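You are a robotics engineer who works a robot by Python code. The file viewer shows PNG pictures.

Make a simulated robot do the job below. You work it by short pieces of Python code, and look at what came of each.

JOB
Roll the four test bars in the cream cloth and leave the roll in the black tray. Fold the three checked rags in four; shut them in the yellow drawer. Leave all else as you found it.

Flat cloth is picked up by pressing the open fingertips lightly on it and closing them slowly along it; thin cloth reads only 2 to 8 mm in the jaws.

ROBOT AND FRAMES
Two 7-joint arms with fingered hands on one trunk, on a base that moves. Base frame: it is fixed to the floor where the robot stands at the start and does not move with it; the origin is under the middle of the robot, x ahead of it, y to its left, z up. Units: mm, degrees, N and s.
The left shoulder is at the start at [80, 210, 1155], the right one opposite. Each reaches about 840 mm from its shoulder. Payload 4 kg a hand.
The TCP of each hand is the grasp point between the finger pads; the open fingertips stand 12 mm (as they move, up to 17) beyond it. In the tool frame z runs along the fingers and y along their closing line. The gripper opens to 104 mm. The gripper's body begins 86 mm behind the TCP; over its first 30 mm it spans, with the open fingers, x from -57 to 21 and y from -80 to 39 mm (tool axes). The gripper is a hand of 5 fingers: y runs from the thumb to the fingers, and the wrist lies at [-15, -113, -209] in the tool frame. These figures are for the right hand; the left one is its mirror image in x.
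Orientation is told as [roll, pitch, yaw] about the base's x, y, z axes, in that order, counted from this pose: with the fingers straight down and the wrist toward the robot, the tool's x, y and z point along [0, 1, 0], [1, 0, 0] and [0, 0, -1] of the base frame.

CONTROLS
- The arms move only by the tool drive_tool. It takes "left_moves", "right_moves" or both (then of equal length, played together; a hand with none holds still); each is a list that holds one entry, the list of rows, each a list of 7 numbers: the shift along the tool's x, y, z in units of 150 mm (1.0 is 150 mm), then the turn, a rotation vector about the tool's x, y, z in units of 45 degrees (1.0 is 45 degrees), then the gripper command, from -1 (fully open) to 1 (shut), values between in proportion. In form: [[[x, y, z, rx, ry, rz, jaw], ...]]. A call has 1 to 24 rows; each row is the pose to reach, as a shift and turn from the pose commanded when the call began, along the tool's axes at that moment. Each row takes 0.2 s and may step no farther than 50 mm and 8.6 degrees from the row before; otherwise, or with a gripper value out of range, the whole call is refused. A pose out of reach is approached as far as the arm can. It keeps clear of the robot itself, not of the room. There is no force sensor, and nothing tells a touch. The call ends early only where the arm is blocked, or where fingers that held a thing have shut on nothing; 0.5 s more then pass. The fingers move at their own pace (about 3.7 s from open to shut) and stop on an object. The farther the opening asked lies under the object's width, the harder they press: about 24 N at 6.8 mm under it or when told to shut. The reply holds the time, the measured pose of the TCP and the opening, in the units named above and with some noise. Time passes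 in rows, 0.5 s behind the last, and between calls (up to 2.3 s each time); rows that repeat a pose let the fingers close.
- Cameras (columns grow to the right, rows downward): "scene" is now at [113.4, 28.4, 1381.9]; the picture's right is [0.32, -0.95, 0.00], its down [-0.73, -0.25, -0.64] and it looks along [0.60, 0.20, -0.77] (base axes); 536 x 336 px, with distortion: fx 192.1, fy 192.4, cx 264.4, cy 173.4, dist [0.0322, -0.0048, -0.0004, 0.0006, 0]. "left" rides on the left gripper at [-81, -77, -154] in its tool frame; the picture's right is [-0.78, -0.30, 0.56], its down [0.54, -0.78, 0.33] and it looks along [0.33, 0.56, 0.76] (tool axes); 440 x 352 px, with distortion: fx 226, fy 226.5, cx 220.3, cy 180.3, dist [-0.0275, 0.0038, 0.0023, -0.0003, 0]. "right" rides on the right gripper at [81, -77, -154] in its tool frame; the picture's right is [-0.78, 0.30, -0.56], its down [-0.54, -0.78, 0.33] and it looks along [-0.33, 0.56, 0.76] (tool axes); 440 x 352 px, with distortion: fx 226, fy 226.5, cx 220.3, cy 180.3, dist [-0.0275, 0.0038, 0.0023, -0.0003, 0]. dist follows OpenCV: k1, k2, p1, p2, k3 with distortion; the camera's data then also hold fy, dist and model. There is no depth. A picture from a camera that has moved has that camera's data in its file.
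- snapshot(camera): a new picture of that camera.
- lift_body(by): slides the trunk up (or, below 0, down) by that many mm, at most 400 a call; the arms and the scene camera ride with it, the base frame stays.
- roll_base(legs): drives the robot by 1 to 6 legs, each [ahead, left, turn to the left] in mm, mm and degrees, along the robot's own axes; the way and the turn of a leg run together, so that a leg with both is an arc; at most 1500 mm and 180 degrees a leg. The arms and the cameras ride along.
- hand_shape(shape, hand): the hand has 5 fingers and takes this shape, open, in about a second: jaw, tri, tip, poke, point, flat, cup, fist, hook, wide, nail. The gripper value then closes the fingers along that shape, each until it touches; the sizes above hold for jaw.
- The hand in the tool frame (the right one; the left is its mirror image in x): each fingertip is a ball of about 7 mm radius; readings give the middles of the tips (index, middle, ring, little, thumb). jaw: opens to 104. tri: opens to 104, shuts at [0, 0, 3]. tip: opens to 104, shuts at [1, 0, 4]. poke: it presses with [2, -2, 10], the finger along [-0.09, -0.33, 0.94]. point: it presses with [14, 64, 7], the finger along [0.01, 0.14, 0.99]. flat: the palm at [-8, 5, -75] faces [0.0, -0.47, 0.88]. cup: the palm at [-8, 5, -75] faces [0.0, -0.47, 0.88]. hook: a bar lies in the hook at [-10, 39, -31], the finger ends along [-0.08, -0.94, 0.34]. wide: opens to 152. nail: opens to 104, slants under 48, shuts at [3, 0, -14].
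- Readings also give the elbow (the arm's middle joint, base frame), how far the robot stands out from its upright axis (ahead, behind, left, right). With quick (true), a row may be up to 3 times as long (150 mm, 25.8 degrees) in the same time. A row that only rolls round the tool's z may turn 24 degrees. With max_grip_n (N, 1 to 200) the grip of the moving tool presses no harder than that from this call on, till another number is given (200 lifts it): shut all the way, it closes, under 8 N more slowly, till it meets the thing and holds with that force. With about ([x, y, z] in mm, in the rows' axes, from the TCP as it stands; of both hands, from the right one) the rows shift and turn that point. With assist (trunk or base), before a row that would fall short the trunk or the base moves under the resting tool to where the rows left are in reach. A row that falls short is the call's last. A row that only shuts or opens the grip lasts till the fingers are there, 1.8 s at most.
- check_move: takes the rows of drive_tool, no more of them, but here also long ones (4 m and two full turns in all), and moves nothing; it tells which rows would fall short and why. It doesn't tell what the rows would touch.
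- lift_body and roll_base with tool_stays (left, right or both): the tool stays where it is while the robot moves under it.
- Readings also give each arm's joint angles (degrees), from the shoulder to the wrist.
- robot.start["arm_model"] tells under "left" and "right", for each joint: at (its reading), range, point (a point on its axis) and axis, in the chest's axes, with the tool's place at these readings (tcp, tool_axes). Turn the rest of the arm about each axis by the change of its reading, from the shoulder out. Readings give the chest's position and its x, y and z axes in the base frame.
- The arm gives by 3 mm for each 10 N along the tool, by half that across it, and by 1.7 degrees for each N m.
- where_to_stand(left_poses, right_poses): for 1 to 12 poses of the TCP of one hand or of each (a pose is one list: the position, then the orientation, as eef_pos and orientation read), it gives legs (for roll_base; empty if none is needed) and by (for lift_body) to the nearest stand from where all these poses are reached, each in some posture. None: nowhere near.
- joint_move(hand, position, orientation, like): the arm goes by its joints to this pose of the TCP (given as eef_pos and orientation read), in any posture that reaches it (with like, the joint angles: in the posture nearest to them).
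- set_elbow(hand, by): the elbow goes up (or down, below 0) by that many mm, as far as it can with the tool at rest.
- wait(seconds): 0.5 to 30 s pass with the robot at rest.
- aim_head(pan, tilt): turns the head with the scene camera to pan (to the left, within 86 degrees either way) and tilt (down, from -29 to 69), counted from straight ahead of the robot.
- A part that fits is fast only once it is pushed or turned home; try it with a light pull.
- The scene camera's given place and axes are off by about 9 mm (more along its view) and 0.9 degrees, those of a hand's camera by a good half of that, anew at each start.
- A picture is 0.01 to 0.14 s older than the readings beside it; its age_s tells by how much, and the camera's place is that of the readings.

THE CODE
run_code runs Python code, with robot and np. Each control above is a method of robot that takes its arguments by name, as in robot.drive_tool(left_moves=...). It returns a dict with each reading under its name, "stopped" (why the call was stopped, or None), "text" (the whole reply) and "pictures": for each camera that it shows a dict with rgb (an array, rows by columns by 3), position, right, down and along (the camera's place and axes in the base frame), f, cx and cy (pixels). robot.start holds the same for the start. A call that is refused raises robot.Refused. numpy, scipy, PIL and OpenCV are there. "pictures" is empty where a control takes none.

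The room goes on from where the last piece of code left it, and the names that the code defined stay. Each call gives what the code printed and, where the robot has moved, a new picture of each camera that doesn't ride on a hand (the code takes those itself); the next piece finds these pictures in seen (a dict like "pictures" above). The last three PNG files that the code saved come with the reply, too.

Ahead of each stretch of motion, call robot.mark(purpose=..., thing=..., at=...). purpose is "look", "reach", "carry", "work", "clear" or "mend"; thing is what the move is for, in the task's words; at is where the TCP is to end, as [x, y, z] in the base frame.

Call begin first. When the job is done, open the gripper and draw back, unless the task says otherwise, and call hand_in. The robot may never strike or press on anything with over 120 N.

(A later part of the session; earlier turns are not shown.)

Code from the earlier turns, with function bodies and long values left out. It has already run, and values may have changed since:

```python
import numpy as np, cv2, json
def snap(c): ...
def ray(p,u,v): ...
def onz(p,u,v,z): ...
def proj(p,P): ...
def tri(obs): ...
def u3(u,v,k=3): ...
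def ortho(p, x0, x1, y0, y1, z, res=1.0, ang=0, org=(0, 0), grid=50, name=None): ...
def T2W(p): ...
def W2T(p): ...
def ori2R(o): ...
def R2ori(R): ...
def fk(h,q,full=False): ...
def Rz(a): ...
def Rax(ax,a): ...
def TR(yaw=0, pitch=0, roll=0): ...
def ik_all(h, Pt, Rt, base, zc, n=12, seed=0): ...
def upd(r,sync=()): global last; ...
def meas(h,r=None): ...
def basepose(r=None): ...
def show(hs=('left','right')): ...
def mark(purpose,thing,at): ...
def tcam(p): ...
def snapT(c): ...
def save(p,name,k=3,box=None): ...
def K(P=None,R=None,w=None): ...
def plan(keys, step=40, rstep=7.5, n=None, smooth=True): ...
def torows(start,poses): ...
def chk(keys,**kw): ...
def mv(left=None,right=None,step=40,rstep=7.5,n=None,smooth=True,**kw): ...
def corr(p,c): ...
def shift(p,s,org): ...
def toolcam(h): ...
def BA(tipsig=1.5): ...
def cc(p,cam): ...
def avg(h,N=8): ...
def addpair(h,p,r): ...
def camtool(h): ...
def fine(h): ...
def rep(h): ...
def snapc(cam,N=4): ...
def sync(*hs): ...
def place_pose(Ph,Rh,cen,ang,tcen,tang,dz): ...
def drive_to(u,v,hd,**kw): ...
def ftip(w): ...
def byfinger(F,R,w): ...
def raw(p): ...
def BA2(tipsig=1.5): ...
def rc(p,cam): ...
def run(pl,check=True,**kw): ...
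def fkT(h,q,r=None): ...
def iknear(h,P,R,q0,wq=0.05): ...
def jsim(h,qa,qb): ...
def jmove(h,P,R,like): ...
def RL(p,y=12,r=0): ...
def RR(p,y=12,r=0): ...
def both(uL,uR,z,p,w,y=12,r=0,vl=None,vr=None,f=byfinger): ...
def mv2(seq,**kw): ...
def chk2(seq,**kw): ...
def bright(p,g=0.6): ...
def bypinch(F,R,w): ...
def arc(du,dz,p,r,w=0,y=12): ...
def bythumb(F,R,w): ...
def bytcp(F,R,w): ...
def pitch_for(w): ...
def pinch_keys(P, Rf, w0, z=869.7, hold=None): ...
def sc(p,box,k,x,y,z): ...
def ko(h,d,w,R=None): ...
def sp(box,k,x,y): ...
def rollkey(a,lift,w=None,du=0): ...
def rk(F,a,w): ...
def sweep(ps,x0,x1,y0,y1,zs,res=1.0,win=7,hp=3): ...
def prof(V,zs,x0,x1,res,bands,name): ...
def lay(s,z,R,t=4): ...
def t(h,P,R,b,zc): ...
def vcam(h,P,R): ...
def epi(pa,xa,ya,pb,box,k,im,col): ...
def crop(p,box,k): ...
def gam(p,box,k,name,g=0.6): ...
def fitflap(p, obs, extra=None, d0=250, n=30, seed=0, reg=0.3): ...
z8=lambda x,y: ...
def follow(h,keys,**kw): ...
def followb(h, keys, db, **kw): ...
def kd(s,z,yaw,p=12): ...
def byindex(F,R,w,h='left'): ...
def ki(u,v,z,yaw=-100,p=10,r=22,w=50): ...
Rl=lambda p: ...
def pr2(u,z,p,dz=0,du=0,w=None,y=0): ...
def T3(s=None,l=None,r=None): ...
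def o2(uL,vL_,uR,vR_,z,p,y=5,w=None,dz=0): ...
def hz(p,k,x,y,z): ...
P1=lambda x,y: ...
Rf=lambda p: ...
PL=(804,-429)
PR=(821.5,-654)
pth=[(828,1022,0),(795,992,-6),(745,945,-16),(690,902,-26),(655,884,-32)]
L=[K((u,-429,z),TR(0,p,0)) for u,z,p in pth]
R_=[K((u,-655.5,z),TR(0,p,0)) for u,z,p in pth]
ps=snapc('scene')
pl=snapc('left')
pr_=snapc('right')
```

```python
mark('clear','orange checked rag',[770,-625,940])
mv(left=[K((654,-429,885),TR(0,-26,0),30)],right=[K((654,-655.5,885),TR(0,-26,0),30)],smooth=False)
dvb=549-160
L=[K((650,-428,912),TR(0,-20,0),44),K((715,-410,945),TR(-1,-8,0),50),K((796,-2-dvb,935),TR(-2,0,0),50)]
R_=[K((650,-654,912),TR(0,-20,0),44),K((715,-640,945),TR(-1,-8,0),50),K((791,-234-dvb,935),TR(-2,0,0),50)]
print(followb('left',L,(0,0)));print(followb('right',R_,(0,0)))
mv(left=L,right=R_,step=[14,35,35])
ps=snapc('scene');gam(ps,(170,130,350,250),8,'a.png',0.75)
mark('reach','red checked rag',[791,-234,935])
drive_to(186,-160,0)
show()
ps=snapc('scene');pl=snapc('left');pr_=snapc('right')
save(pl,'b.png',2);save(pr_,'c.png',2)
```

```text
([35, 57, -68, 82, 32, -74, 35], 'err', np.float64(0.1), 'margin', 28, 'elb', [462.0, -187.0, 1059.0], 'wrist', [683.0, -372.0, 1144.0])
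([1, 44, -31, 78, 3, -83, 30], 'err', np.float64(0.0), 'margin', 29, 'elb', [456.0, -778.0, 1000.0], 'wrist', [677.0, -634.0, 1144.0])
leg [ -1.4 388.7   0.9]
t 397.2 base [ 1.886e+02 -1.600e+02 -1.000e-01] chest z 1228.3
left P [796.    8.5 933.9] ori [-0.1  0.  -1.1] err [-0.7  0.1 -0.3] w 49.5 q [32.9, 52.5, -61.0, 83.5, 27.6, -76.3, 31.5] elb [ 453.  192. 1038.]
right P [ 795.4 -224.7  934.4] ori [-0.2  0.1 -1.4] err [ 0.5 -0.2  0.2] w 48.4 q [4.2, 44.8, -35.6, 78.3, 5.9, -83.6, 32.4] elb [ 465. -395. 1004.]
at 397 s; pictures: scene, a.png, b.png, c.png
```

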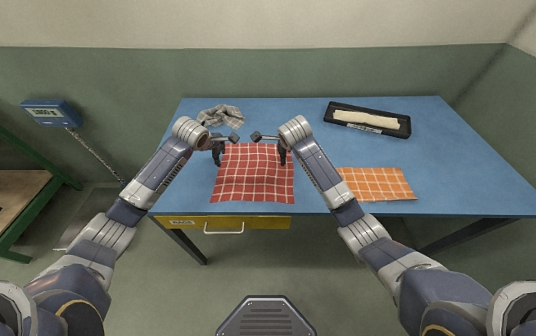

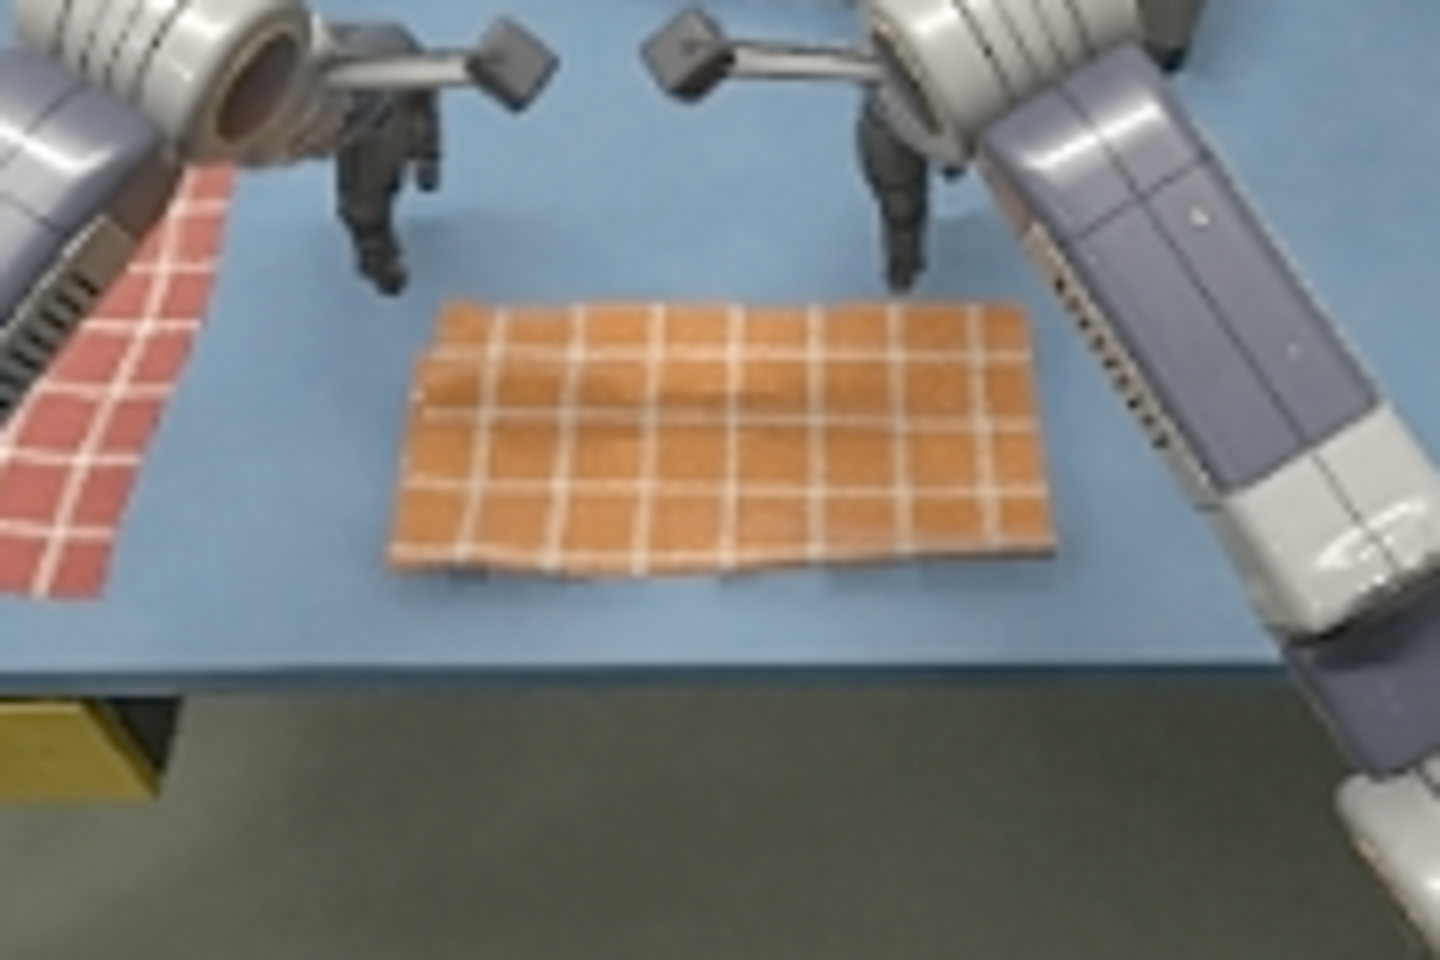

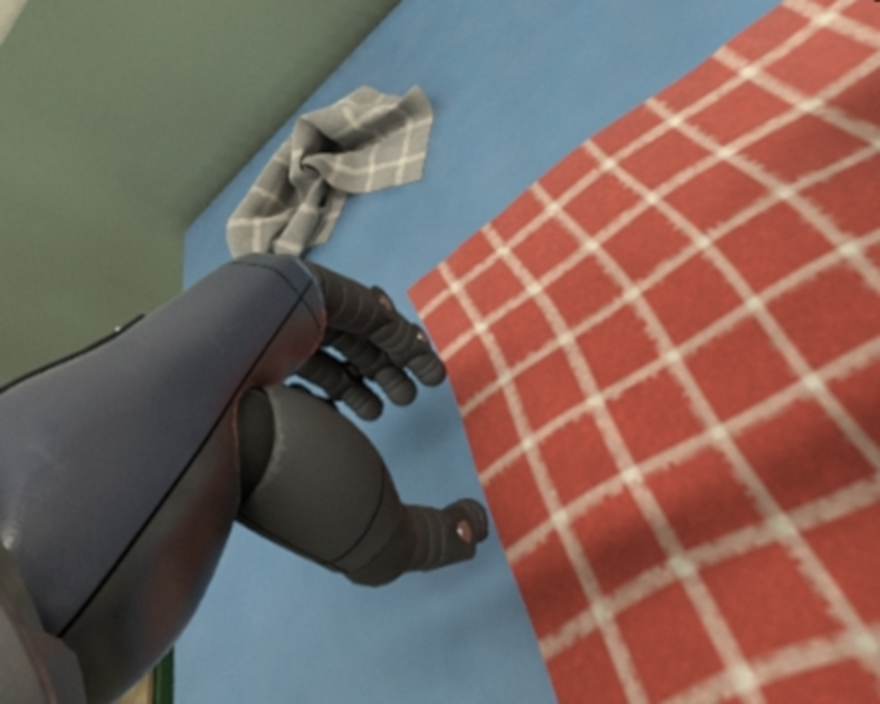

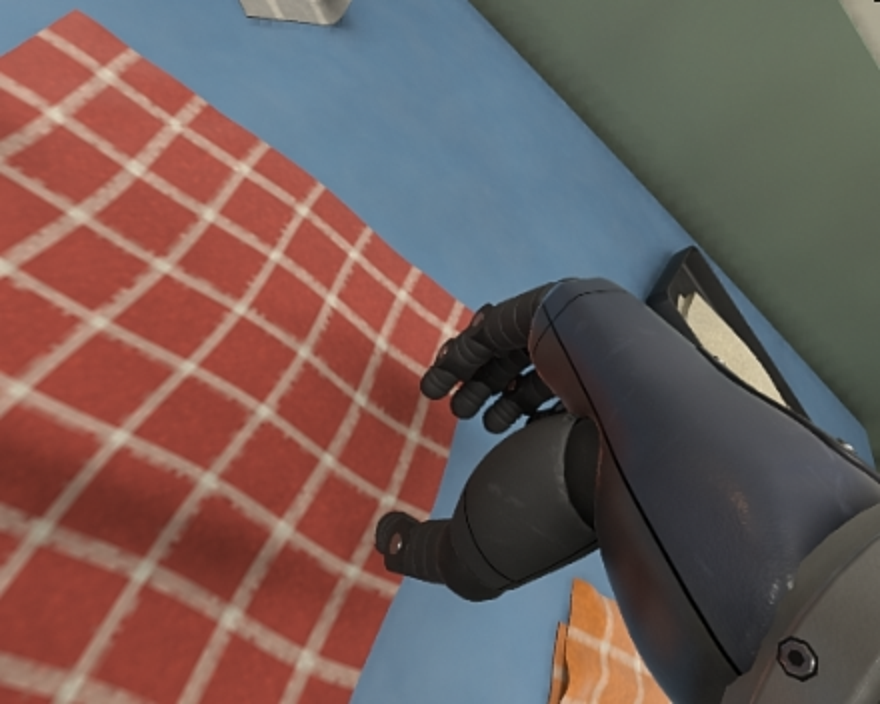

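```python
print('L',[hz(pl,2,*q,863).tolist() for q in[(408,290),(455,288),(481,328),(505,378),(528,443),(560,518),(600,610)]],'edge',hz(pl,2,481,480,863),'mid2',hz(pl,2,597,401,863))
print('R',[hz(pr_,2,*q,863).tolist() for q in[(450,328),(413,433),(388,500),(352,573),(308,665)]],'edge',hz(pr_,2,448,455,863),hz(pr_,2,400,597,863),'mid2',hz(pr_,2,328,458,863))
ortho(ps,580,980,-720,100,862,0.6,grid=50,name='a.png')
gam(pr_,(260,275,350,352),10,'b.png',0.8)
gam(ps,(325,155,425,210),14,'c.png',0.8)
```

```text
L [[948.0, 26.0, 863.0], [922.0, -7.0, 863.0], [882.0, -10.0, 863.0], [843.0, -9.0, 863.0], [803.0, -5.0, 863.0], [763.0, -3.0, 863.0], [723.0, -1.0, 863.0]] edge [799.  28. 863.] mid2 [803. -46. 863.]
R [[916.0, -246.0, 863.0], [833.0, -247.0, 863.0], [791.0, -247.0, 863.0], [752.0, -242.0, 863.0], [711.0, -238.0, 863.0]] edge [ 832. -274.  863.] [ 750. -272.  863.] mid2 [ 796. -207.  863.]
at 397 s; pictures: a.png, b.png, c.png
```

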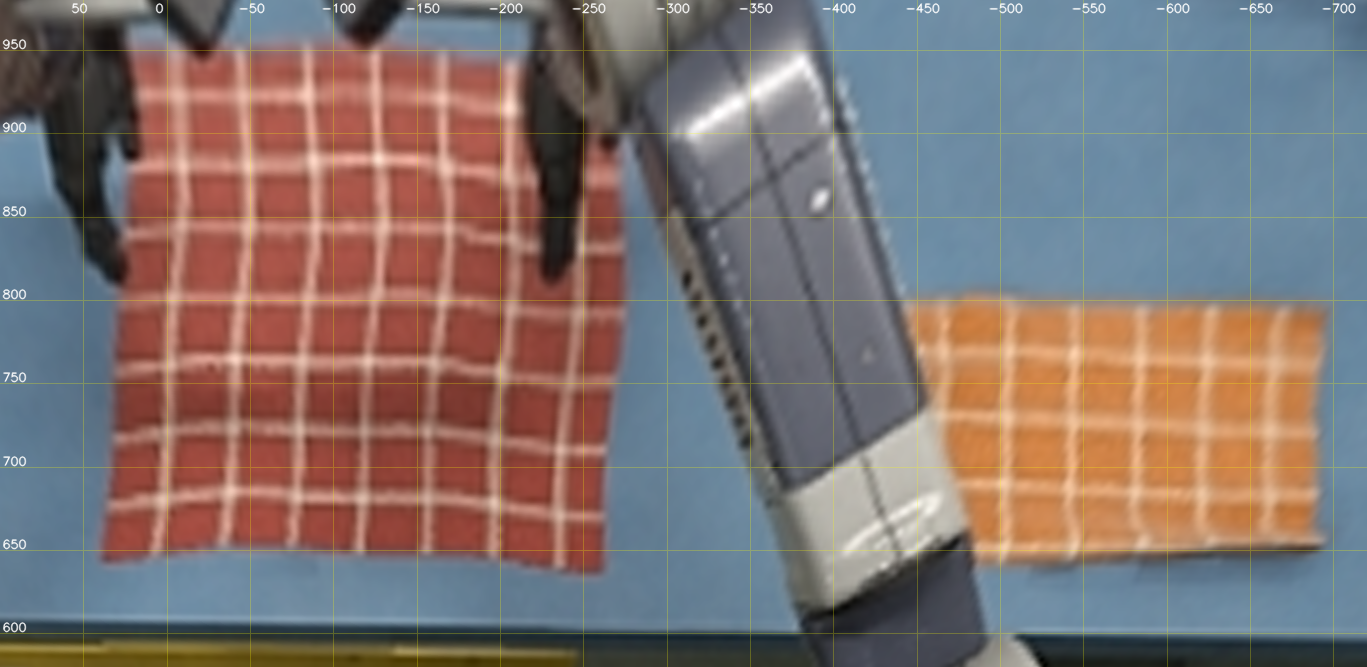

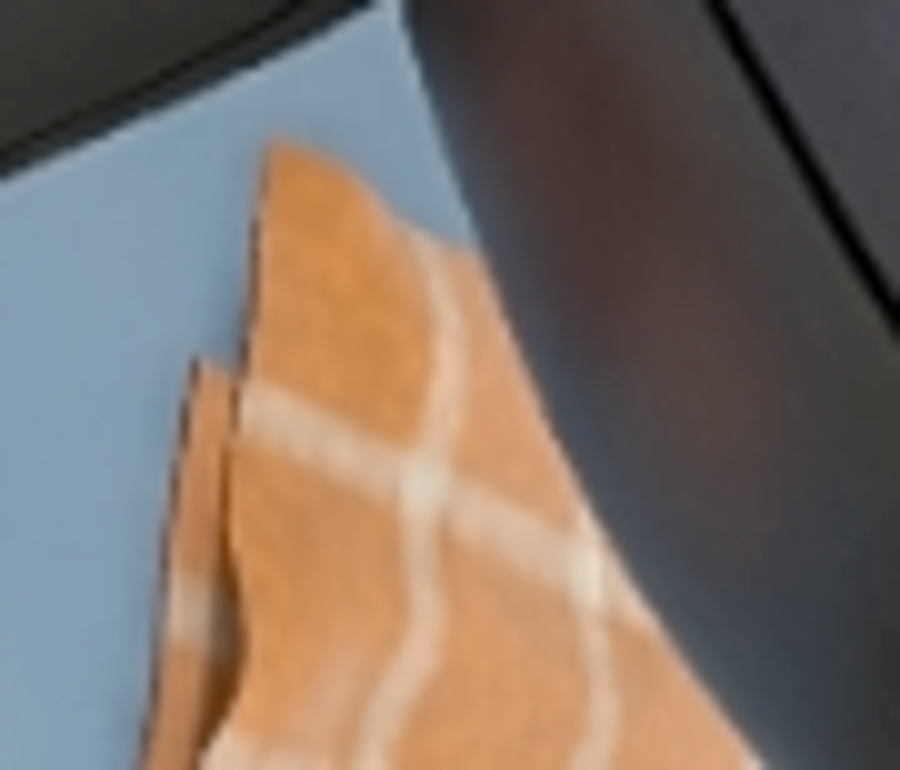

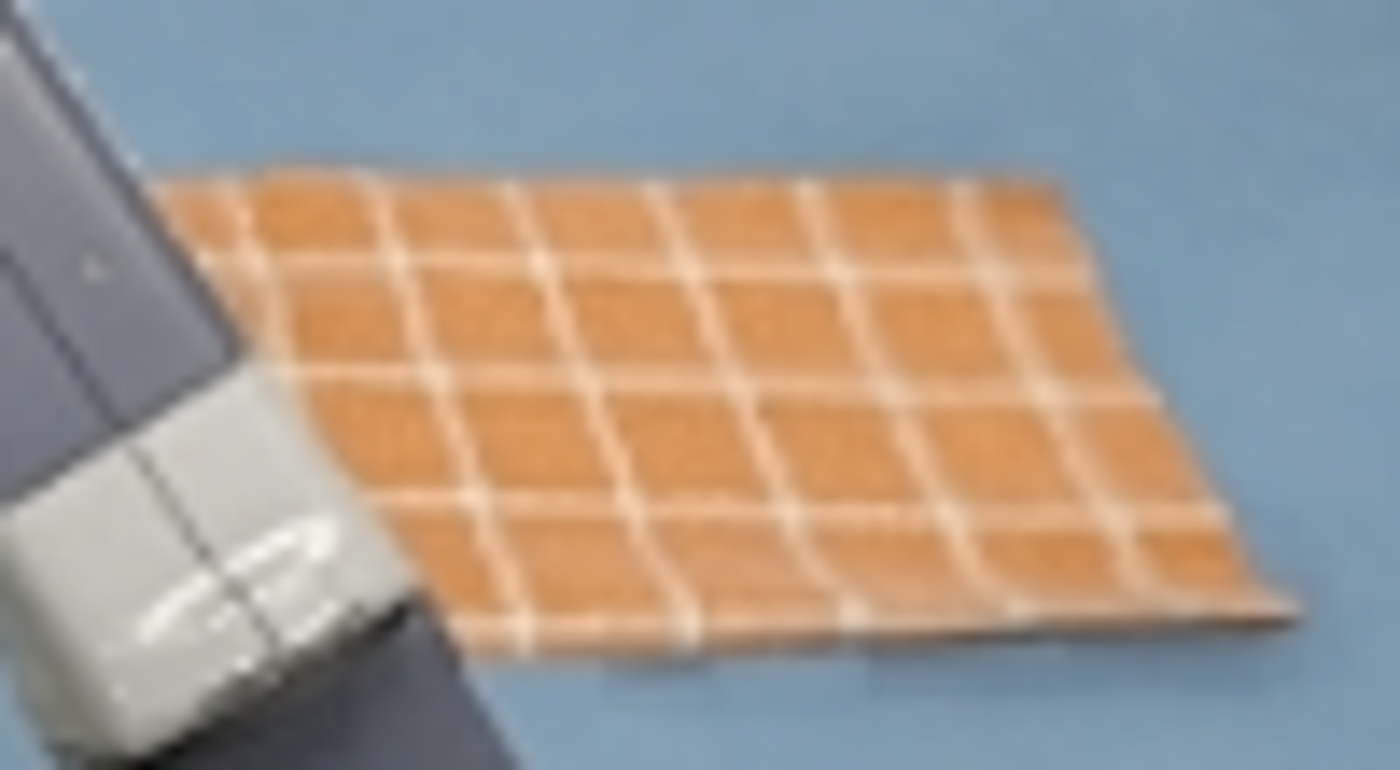

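```python
Rf=lambda p:TR(-2.3,p,0)
PL=(801,-9);PR=(793,-238);w0=46
L=[K((*PL,884),Rf(-1.7),w0),K((*PL,869.8),Rf(-1.7),w0),K()]+pinch_keys(PL,Rf,w0,z=869.8)
R_=[K((*PR,884),Rf(-1.7),w0),K((*PR,869.8),Rf(-1.7),w0),K()]+pinch_keys(PR,Rf,w0,z=869.8)
mark('reach','red checked rag: middle line',[793,-238,870])
mv(left=L,right=R_,step=[20,5]+[40]*(len(L)-2),smooth=False,max_grip_n=12)
for h in('left','right'): rep(h)
pl=snapc('left');pr_=snapc('right');save(pl,'b.png',2);save(pr_,'c.png',2)
```

```text
left P [801.5  -9.3 872.1] err [ 0.5 -0.3  2.9] roterr [-0.3 -0.2 -0.2] w 0.9 tipz [868.5 869.4 871.4 883.8 871. ] tips [[-6, 3, 4], [11, 2, 3], [28, -1, 0], [43, 1, -12], [0, -5, 1]] chest 1228.8 t 402.8
right P [ 793.4 -239.   872.5] err [ 0.4 -1.   3.3] roterr [-0.2 -0.1  0.1] w 0.0 tipz [868.4 868.2 872.4 885.7 869.7] tips [[8, 2, 4], [-11, -1, 4], [-28, 0, 0], [-42, 3, -13], [0, -4, 2]] chest 1228.8 t 402.8
at 403 s; pictures: scene, b.png, c.png
```

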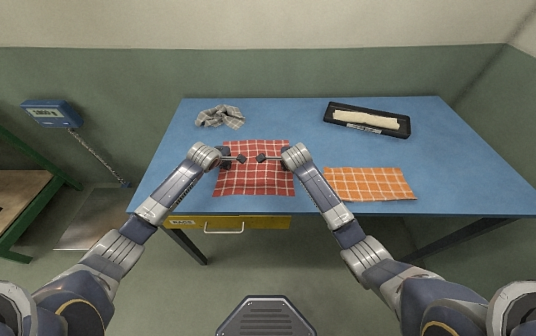

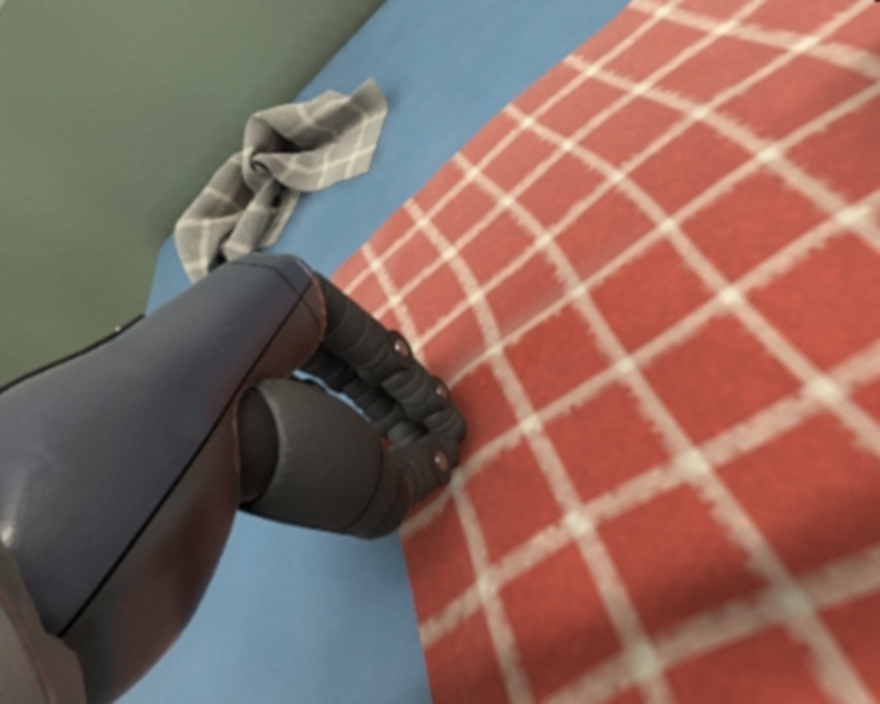

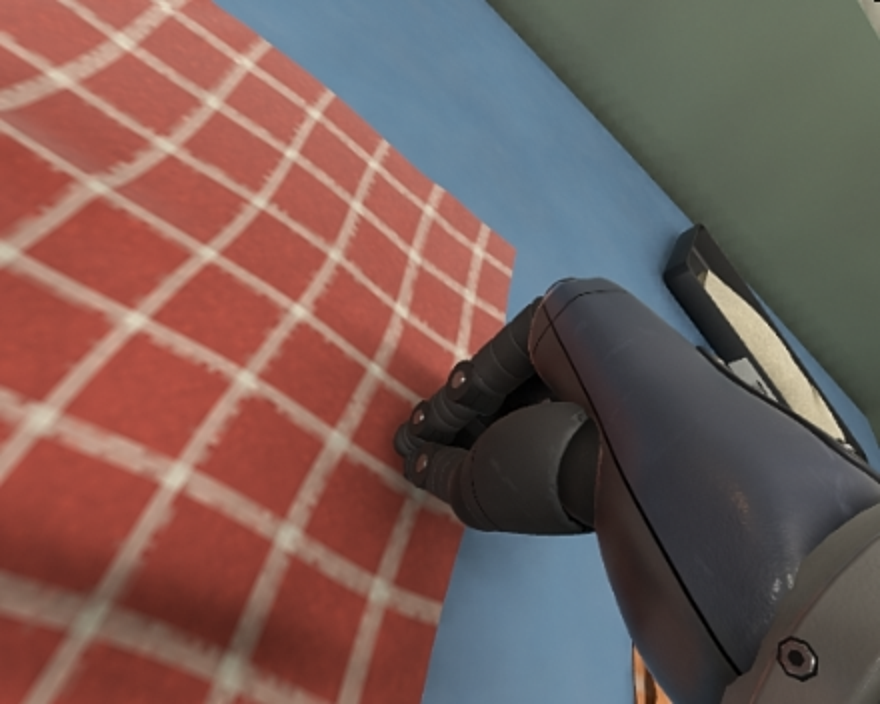

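```python
print('L',[hz(pl,2,*q,863).tolist() for q in[(497,347),(578,291),(668,226),(530,424),(478,298)]])
print('R',[hz(pr_,2,*q,863).tolist() for q in[(375,368),(300,311),(208,252),(338,440),(402,310)]])
```

```text
L [[828.0, -47.0, 863.0], [827.0, -87.0, 863.0], [828.0, -127.0, 863.0], [789.0, -44.0, 863.0], [859.0, -49.0, 863.0]]
R [[822.0, -208.0, 863.0], [827.0, -168.0, 863.0], [827.0, -128.0, 863.0], [784.0, -205.0, 863.0], [860.0, -209.0, 863.0]]
at 403 s; pictures: none, as the robot has not moved
```

```python
mark('mend','red checked rag: regrip on its middle line',[818,-238,869])
w0=50
L=[K((802,-9,880),Rf(-4),6),K((823,-9,884),Rf(0.5),w0),K()]
R_=[K((794,-238,880),Rf(-4),6),K((817,-238,884),Rf(0.5),w0),K()]
mv(left=L,right=R_,n=[1,6,2],smooth=False)
for h in('left','right'): rep(h)
pl=snapc('left');pr_=snapc('right');save(pl,'b.png',2);save(pr_,'c.png',2)
```

```text
left P [823.1  -9.8 884.4] err [ 0.1 -0.8  0.4] roterr [-0.1  0.1 -0.2] w 47.3 tipz [879.9 880.3 883.9 895.8 881.6] tips [[-6, 31, 4], [12, 32, 4], [27, 32, 0], [42, 33, -12], [0, -33, 3]] chest 1228.7 t 405.5
right P [ 816.4 -238.4  884. ] err [-0.6 -0.4 -0. ] roterr [ 0.2 -0.2  0.1] w 47.7 tipz [879.4 879.8 883.7 895.8 881.5] tips [[7, 32, 4], [-11, 31, 4], [-28, 33, 0], [-42, 34, -12], [-1, -34, 3]] chest 1228.7 t 405.5
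at 406 s; pictures: scene, b.png, c.png
```

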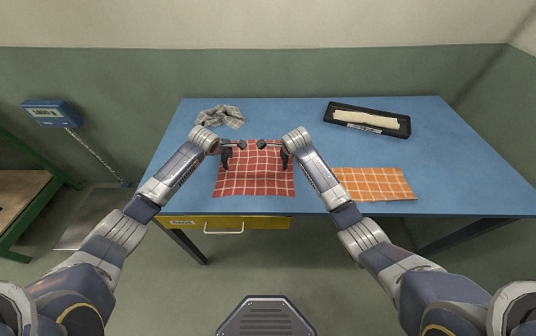

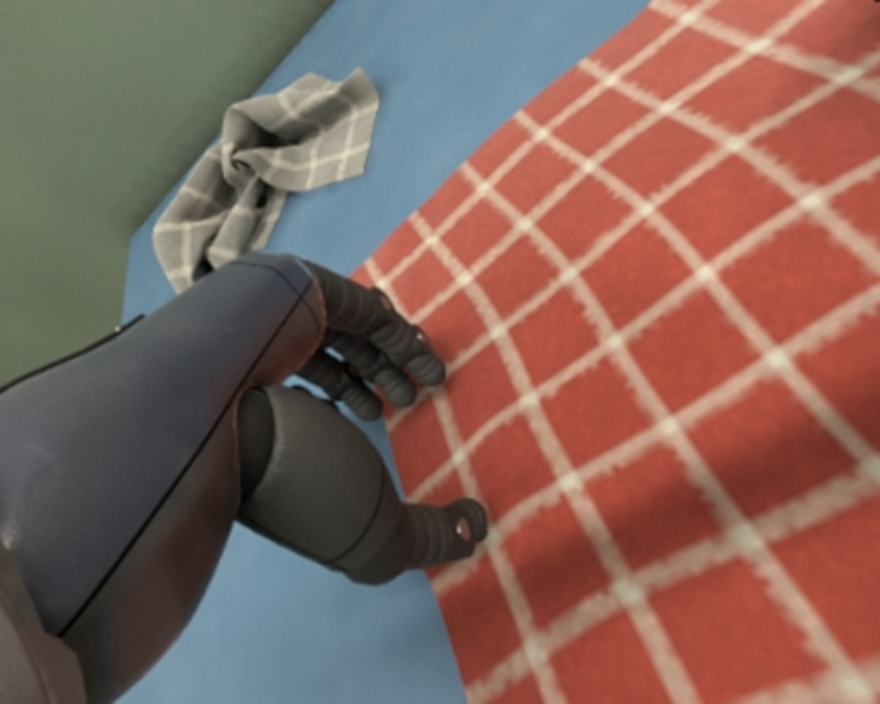

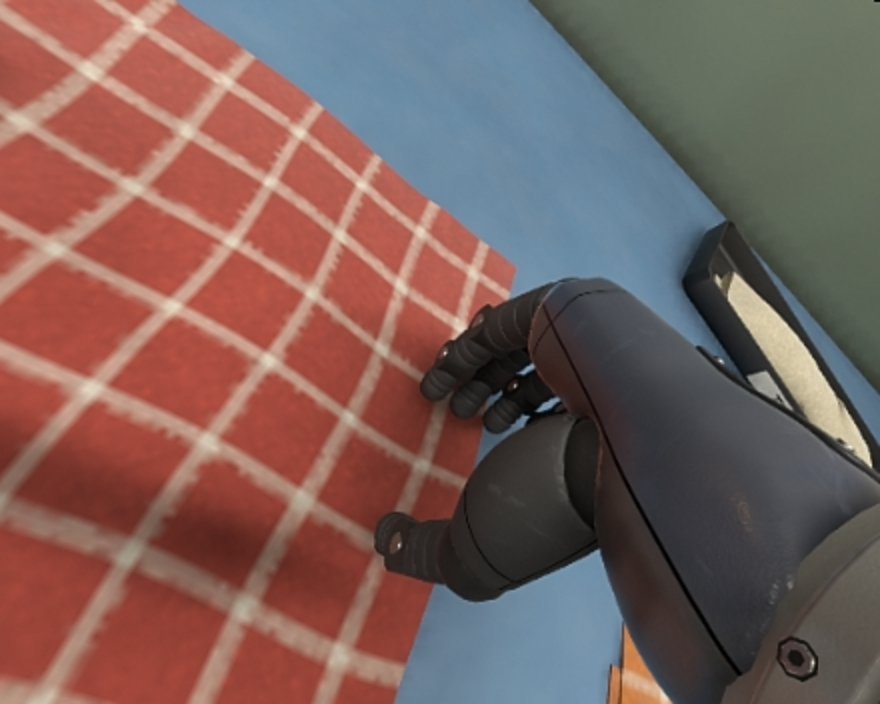

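```python
print('L',[hz(pl,2,*q,863).tolist() for q in[(440,391),(459,456),(490,533),(497,331),(529,400),(570,481)]])
print('R',[hz(pr_,2,*q,863).tolist() for q in[(422,464),(384,351),(349,416),(302,497)]])
def tips(h,N=1):
    P,R=fine(h);T=np.array(last[h+'_fingertips']);return T
mv(left=[K((823,-9,869.6),Rf(0.5),w0),K()],right=[K((817,-238,869.6),Rf(0.5),w0),K()],step=5,smooth=False)
for h in('left','right'): rep(h);print(np.round(last[h+'_fingertips'],1).tolist())
```

```text
L [[854.0, -10.0, 863.0], [821.0, -6.0, 863.0], [786.0, -6.0, 863.0], [862.0, -49.0, 863.0], [824.0, -46.0, 863.0], [788.0, -45.0, 863.0]]
R [[819.0, -248.0, 863.0], [860.0, -210.0, 863.0], [823.0, -208.0, 863.0], [785.0, -204.0, 863.0]]
left P [823.3  -9.3 873.3] err [ 0.3 -0.3  3.7] roterr [-0.1 -0.3 -0.1] w 49.3 tipz [869.  868.9 873.1 885.  870.2] tips [[-6, 31, 4], [11, 31, 4], [27, 32, 0], [42, 33, -12], [0, -33, 3]] chest 1228.8 t 406.8
[[-5.7, 31.3, 4.2], [11.1, 31.2, 4.3], [27.4, 31.7, 0.1], [42.1, 33.3, -11.8], [0.1, -32.9, 3.2]]
right P [ 816.8 -238.6  872. ] err [-0.2 -0.6  2.4] roterr [ 0.2 -0.5  0.1] w 49.5 tipz [867.6 868.  871.9 884.  869.4] tips [[7, 32, 4], [-11, 31, 4], [-28, 33, 0], [-42, 34, -12], [-1, -34, 3]] chest 1228.8 t 406.8
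[[6.6, 31.7, 4.4], [-10.6, 31.4, 4.0], [-28.5, 33.0, 0.0], [-42.0, 33.7, -12.1], [-0.9, -33.7, 2.7]]
at 407 s; pictures: scene
```

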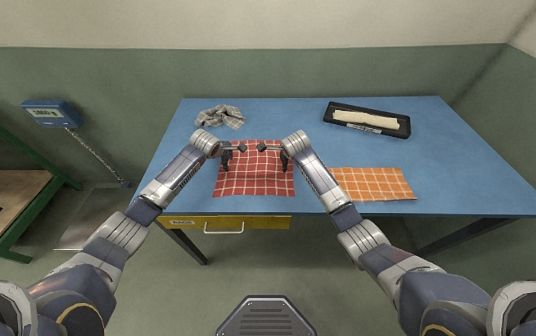

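```python
def pz(h,N=4):
    o=[]
    for i in range(N):
        P,R=fine(h);o.append([P[2],*R2ori(R)[:2]])
    o=np.array(o);return o.mean(0).round(2),o.std(0).round(2)
print(pz('left'),pz('right'))
mv(left=[K((823,-9,869.0),Rf(-0.8),w0)],right=[K((817,-238,868.6),Rf(-0.8),w0)],smooth=False)
print(pz('left'),pz('right'))
```

```text
(array([ 8.7331e+02, -7.0000e-02,  1.9000e-01]), array([0., 0., 0.])) (array([8.7202e+02, 2.0000e-01, 5.0000e-02]), array([0., 0., 0.]))
(array([ 8.7316e+02, -8.0000e-02, -8.1000e-01]), array([0., 0., 0.])) (array([ 8.7177e+02,  1.3000e-01, -8.7000e-01]), array([0., 0., 0.]))
at 407 s; pictures: scene
```

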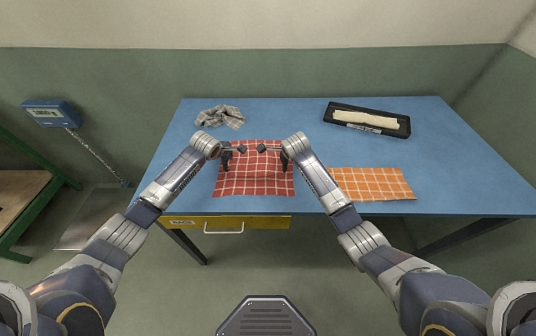

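```python
def pitch2(w): return pitch_for(w)+0.8/(w+14)*57.3*min(1,w/12+0.3)
def pinch2(P,Rf,w0,z=869.0):
    ks=[];ws=list(np.arange(w0-4.5,2,-4.5))+[0]
    for w in ws: ks.append(K((P[0],P[1],z-0.5),Rf(pitch2(w)),w))
    return ks+[K()]
print([round(pitch2(w),1) for w in(50,40,30,20,10,0)])
L=pinch2((823,-9),Rf,50,869.0);R_=pinch2((817,-238),Rf,50,868.6)
mv(left=L,right=R_,smooth=False,max_grip_n=12)
for h in('left','right'): rep(h)
pl=snapc('left');pr_=snapc('right');save(pl,'b.png',2);save(pr_,'c.png',2)
```

```text
[-0.8, -1.1, -1.6, -2.2, -2.8, -4.0]
left P [822.8  -9.5 871.6] err [-0.2 -0.5  3.1] roterr [-0.3 -0.  -0.2] w 11.2 tipz [869.5 869.4 872.4 884.6 871.5] tips [[-6, 10, 3], [12, 10, 3], [28, 7, 0], [43, 10, -13], [-1, -4, 0]] chest 1228.8 t 410.4
right P [ 816.3 -238.5  871.1] err [-0.7 -0.5  3. ] roterr [ 0.2 -0.1  0.1] w 9.0 tipz [868.9 868.4 869.9 883.9 870.4] tips [[6, 11, 3], [-11, 10, 3], [-28, 7, 2], [-42, 9, -12], [1, -4, 0]] chest 1228.8 t 410.4
at 410 s; pictures: scene, b.png, c.png
```

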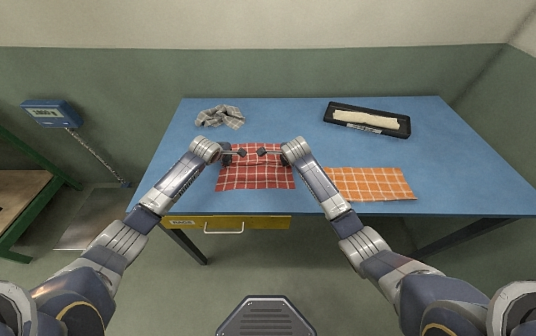

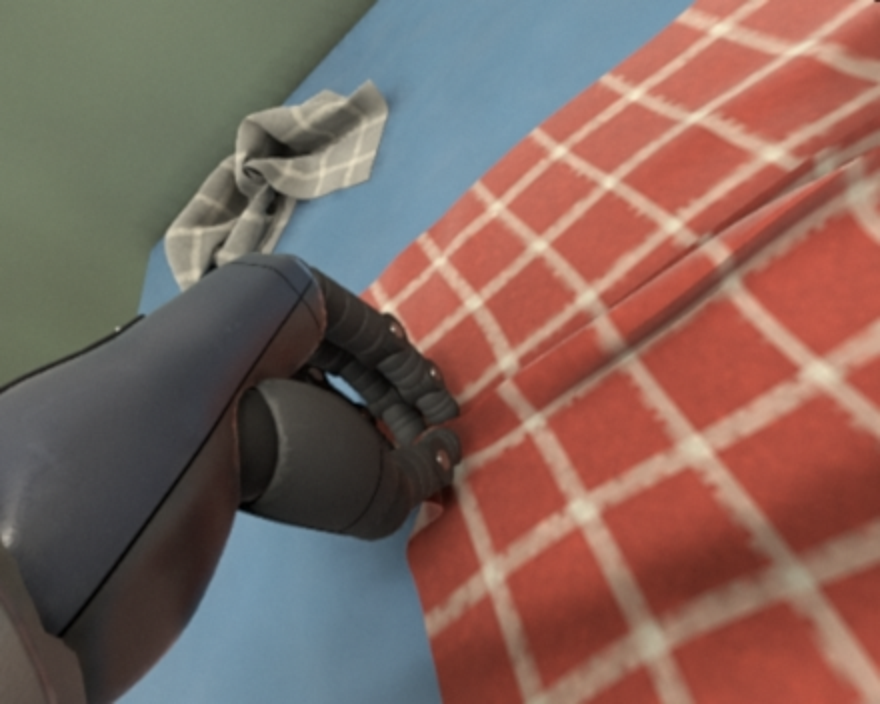

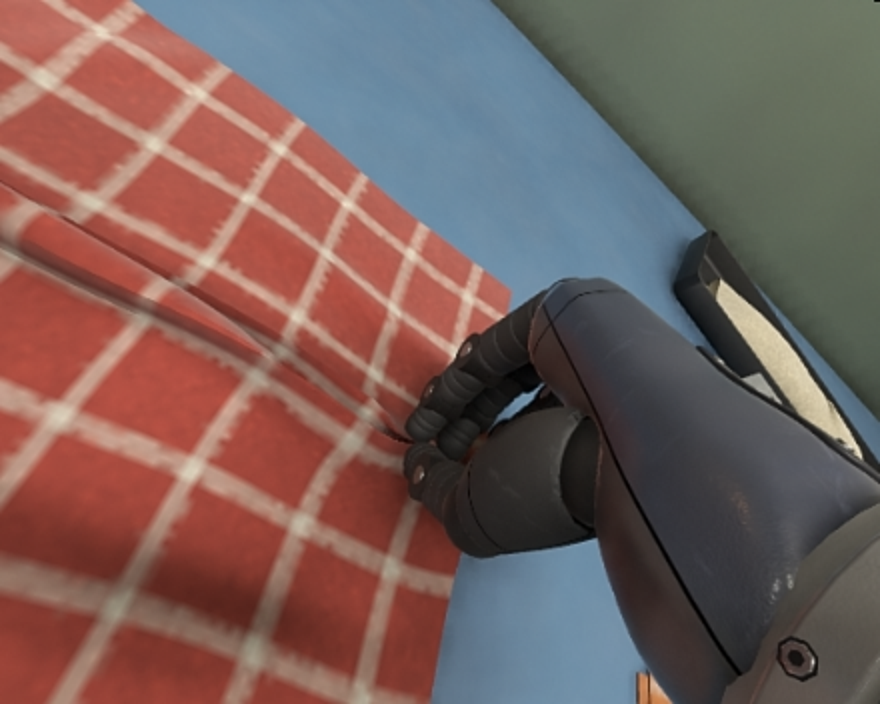

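```python
L=[K((823,-10,895),TR(-2.3,-4,0)),K((826,-25,970),TR(-1,-2,0)),K((830,-100,1040),TR(0,0,0))]
R_=[K((817,-239,895),TR(-2.3,-4,0)),K((823,-254,970),TR(-1,-2,0)),K((830,-330,1040),TR(0,0,0))]
print(followb('left',L,(0,0)));print(followb('right',R_,(0,0)))
mark('work','red checked rag: first fold',[830,-330,1040])
mv(left=L,right=R_,step=[10,24,24])
show()
ps=snapc('scene');pl=snapc('left');pr_=snapc('right')
gam(ps,(200,90,380,210),8,'a.png',0.75);save(pl,'b.png',2);save(pr_,'c.png',2)
```

```text
([11, 70, -54, 70, 31, -86, 41], 'err', np.float64(0.0), 'margin', 29, 'elb', [539.0, 119.0, 1117.0], 'wrist', [717.0, -85.0, 1249.0])
([13, 58, -27, 75, 17, -91, 16], 'err', np.float64(0.0), 'margin', 24, 'elb', [504.0, -433.0, 1056.0], 'wrist', [717.0, -345.0, 1249.0])
t 414.0 base [ 188.6 -159.9   -0.2] chest z 1228.6
left P [ 829.4 -100.3 1040.6] ori [0.  0.2 0.1] err [-0.6 -0.3  0.6] w 8.6 q [10.9, 70.4, -53.6, 70.9, 30.8, -87.4, 41.0] elb [ 538.  119. 1117.]
right P [ 829.9 -331.  1040.4] ori [ 0.1  0.  -0.1] err [-0.1 -1.   0.4] w 3.7 q [13.3, 58.0, -27.0, 76.4, 16.9, -92.2, 16.2] elb [ 503. -434. 1055.]
at 415 s; pictures: scene, a.png, b.png, c.png
```

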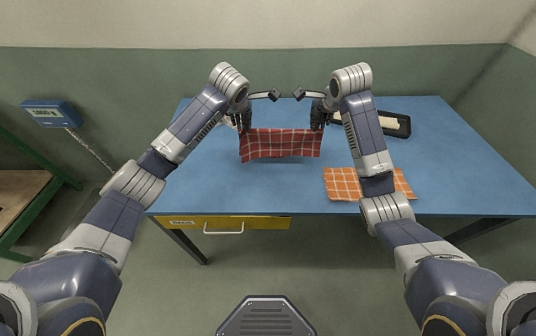

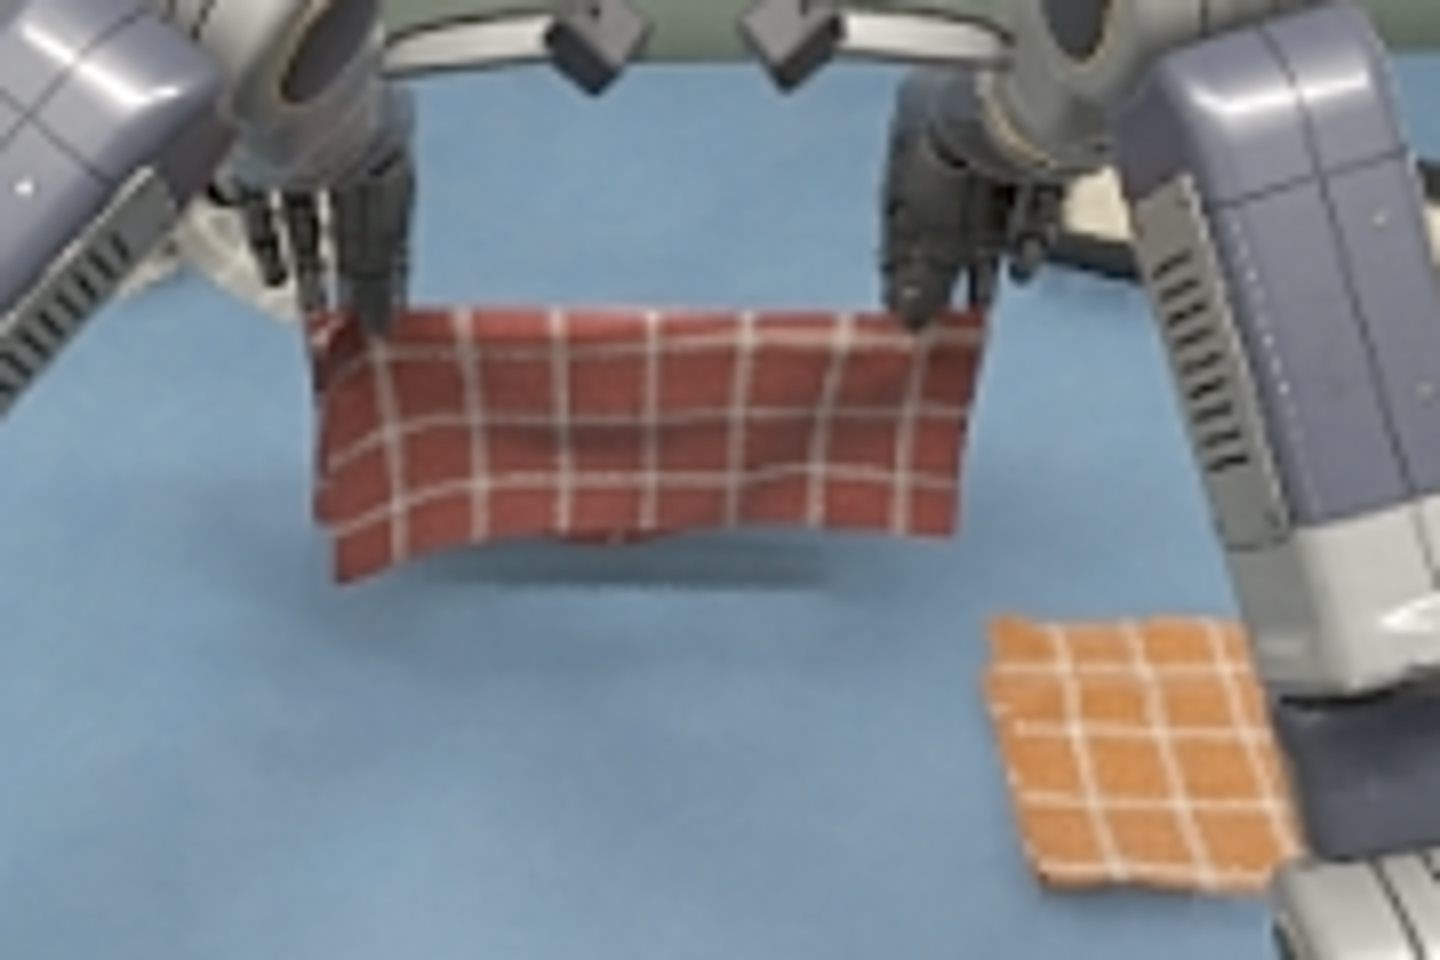

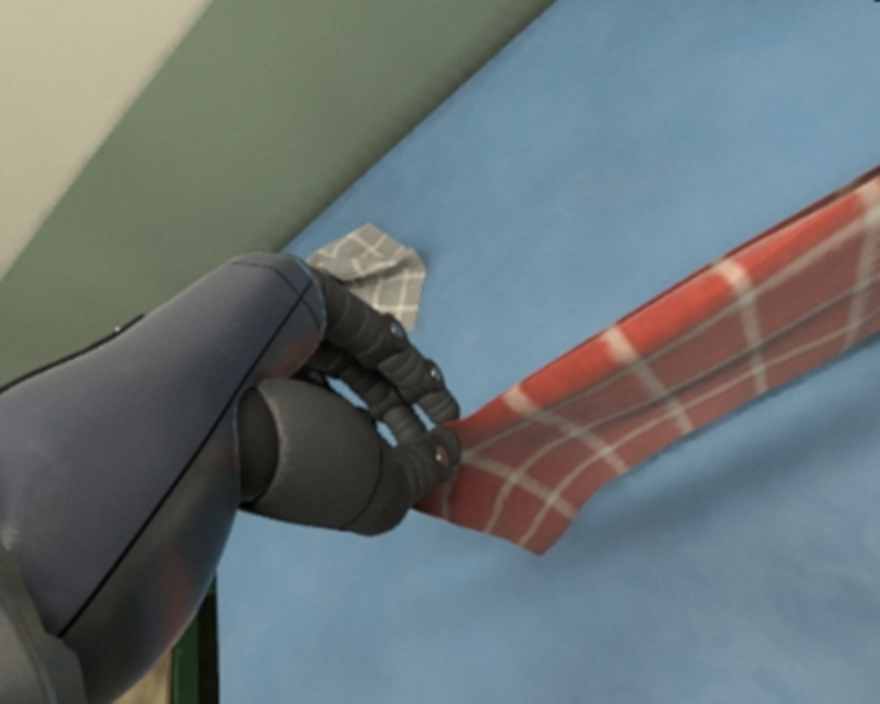

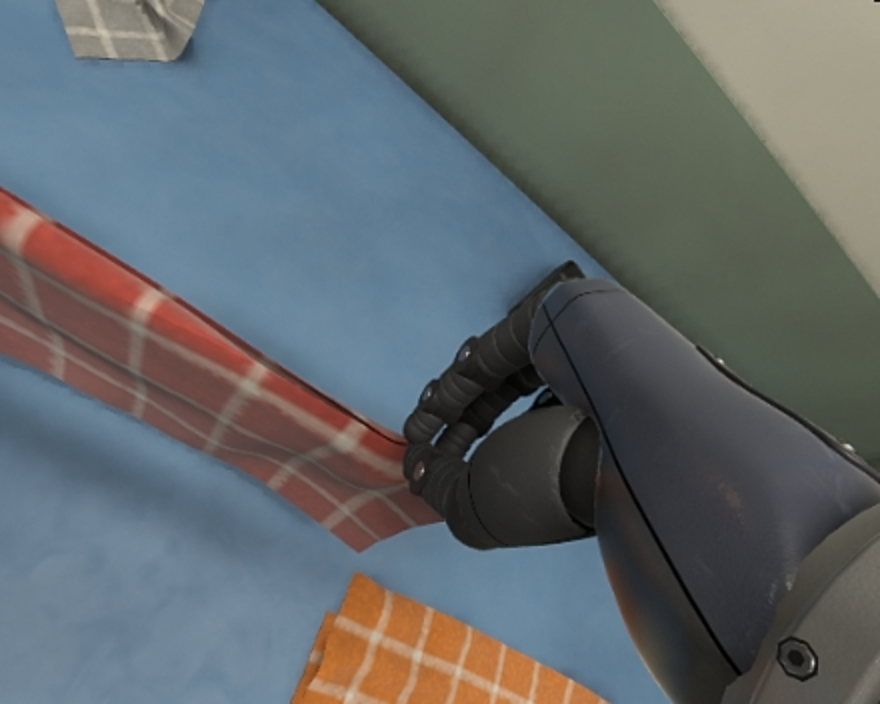

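```python
pth=[(830,1008,0),(778,980,-6),(726,938,-15),(682,902,-24),(652,884,-30)]
L=[K((u,-100,z),TR(0,p,0)) for u,z,p in pth];R_=[K((u,-330,z),TR(0,p,0)) for u,z,p in pth]
print(followb('left',L,(0,0)));print(followb('right',R_,(0,0)))
mark('work','red checked rag: first fold',[652,-330,884])
mv(left=L,right=R_,step=20)
show()
ps=snapc('scene');pl=snapc('left');pr_=snapc('right')
gam(ps,(200,130,380,250),8,'a.png',0.75);save(pl,'b.png',2);save(pr_,'c.png',2)
```

```text
([54, 33, -119, 109, -37, -72, 80], 'err', np.float64(0.1), 'margin', 28, 'elb', [354.0, 199.0, 982.0], 'wrist', [449.0, -85.0, 1008.0])
([23, -20, -23, 116, -3, -30, -5], 'err', np.float64(0.1), 'margin', 27, 'elb', [154.0, -329.0, 953.0], 'wrist', [449.0, -345.0, 1009.0])
STOPPED: stopped in row 14 (right hand): the held thing left the tool; the commanded pose is now the measured one
[]
Traceback (most recent call last):
  File "code173", line 5, in <module>
    mv(left=L,right=R_,step=20)
    ~~^^^^^^^^^^^^^^^^^^^^^^^^^
  File "code9", line 57, in mv
    return run(plan(keys,step,rstep,n,smooth),**kw)
  File "code39", line 15, in run
    print([(k,r[k]) for k in odd]);raise RuntimeError('stopped')
                                   ^^^^^^^^^^^^^^^^^^^^^^^^^^^^^
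RuntimeError: stopped
at 419 s; pictures: scene
```

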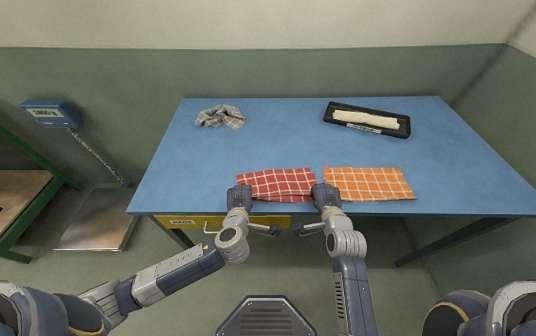

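```python
sync('left','right');show()
for h in('left','right'): rep(h)
ps=snapc('scene');pl=snapc('left');pr_=snapc('right')
gam(ps,(220,150,340,230),12,'a.png',0.75);save(pl,'b.png',2);save(pr_,'c.png',2)
```

```text
t 418.7 base [ 188.6 -159.9   -0.2] chest z 1228.3
left P [650.5 -99.6 884.6] ori [ -0.1 -29.8   0.2] err [-0.4  0.1 -0.3] w 8.4 q [58.9, 28.1, -118.9, 109.4, -38.9, -69.6, 75.5] elb [330. 188. 968.]
right P [ 651.6 -330.4  885. ] ori [ -0.  -30.   -0.1] err [ 0.7 -0.2  0.1] w 0.0 q [28.6, -21.0, -26.4, 115.9, -0.2, -30.2, -9.7] elb [ 154. -316.  955.]
left P [650.9 -99.7 884.9] err [ 0.  0. -0.] roterr [-0. -0.  0.] w 8.4 tipz [887.5 887.6 888.4 899.8 883.6] tips [[-6, 12, 4], [11, 9, 2], [28, 6, -1], [42, 8, -12], [-1, -3, 0]] chest 1228.3 t 418.7
right P [ 650.9 -330.2  884.9] err [ 0. -0. -0.] roterr [ 0. -0. -0.] w 0.0 tipz [883.4 883.5 885.7 898.7 879.5] tips [[6, 5, 5], [-11, 4, 4], [-29, 3, 1], [-42, 6, -12], [0, -5, 3]] chest 1228.3 t 418.7
at 419 s; pictures: a.png, b.png, c.png
```

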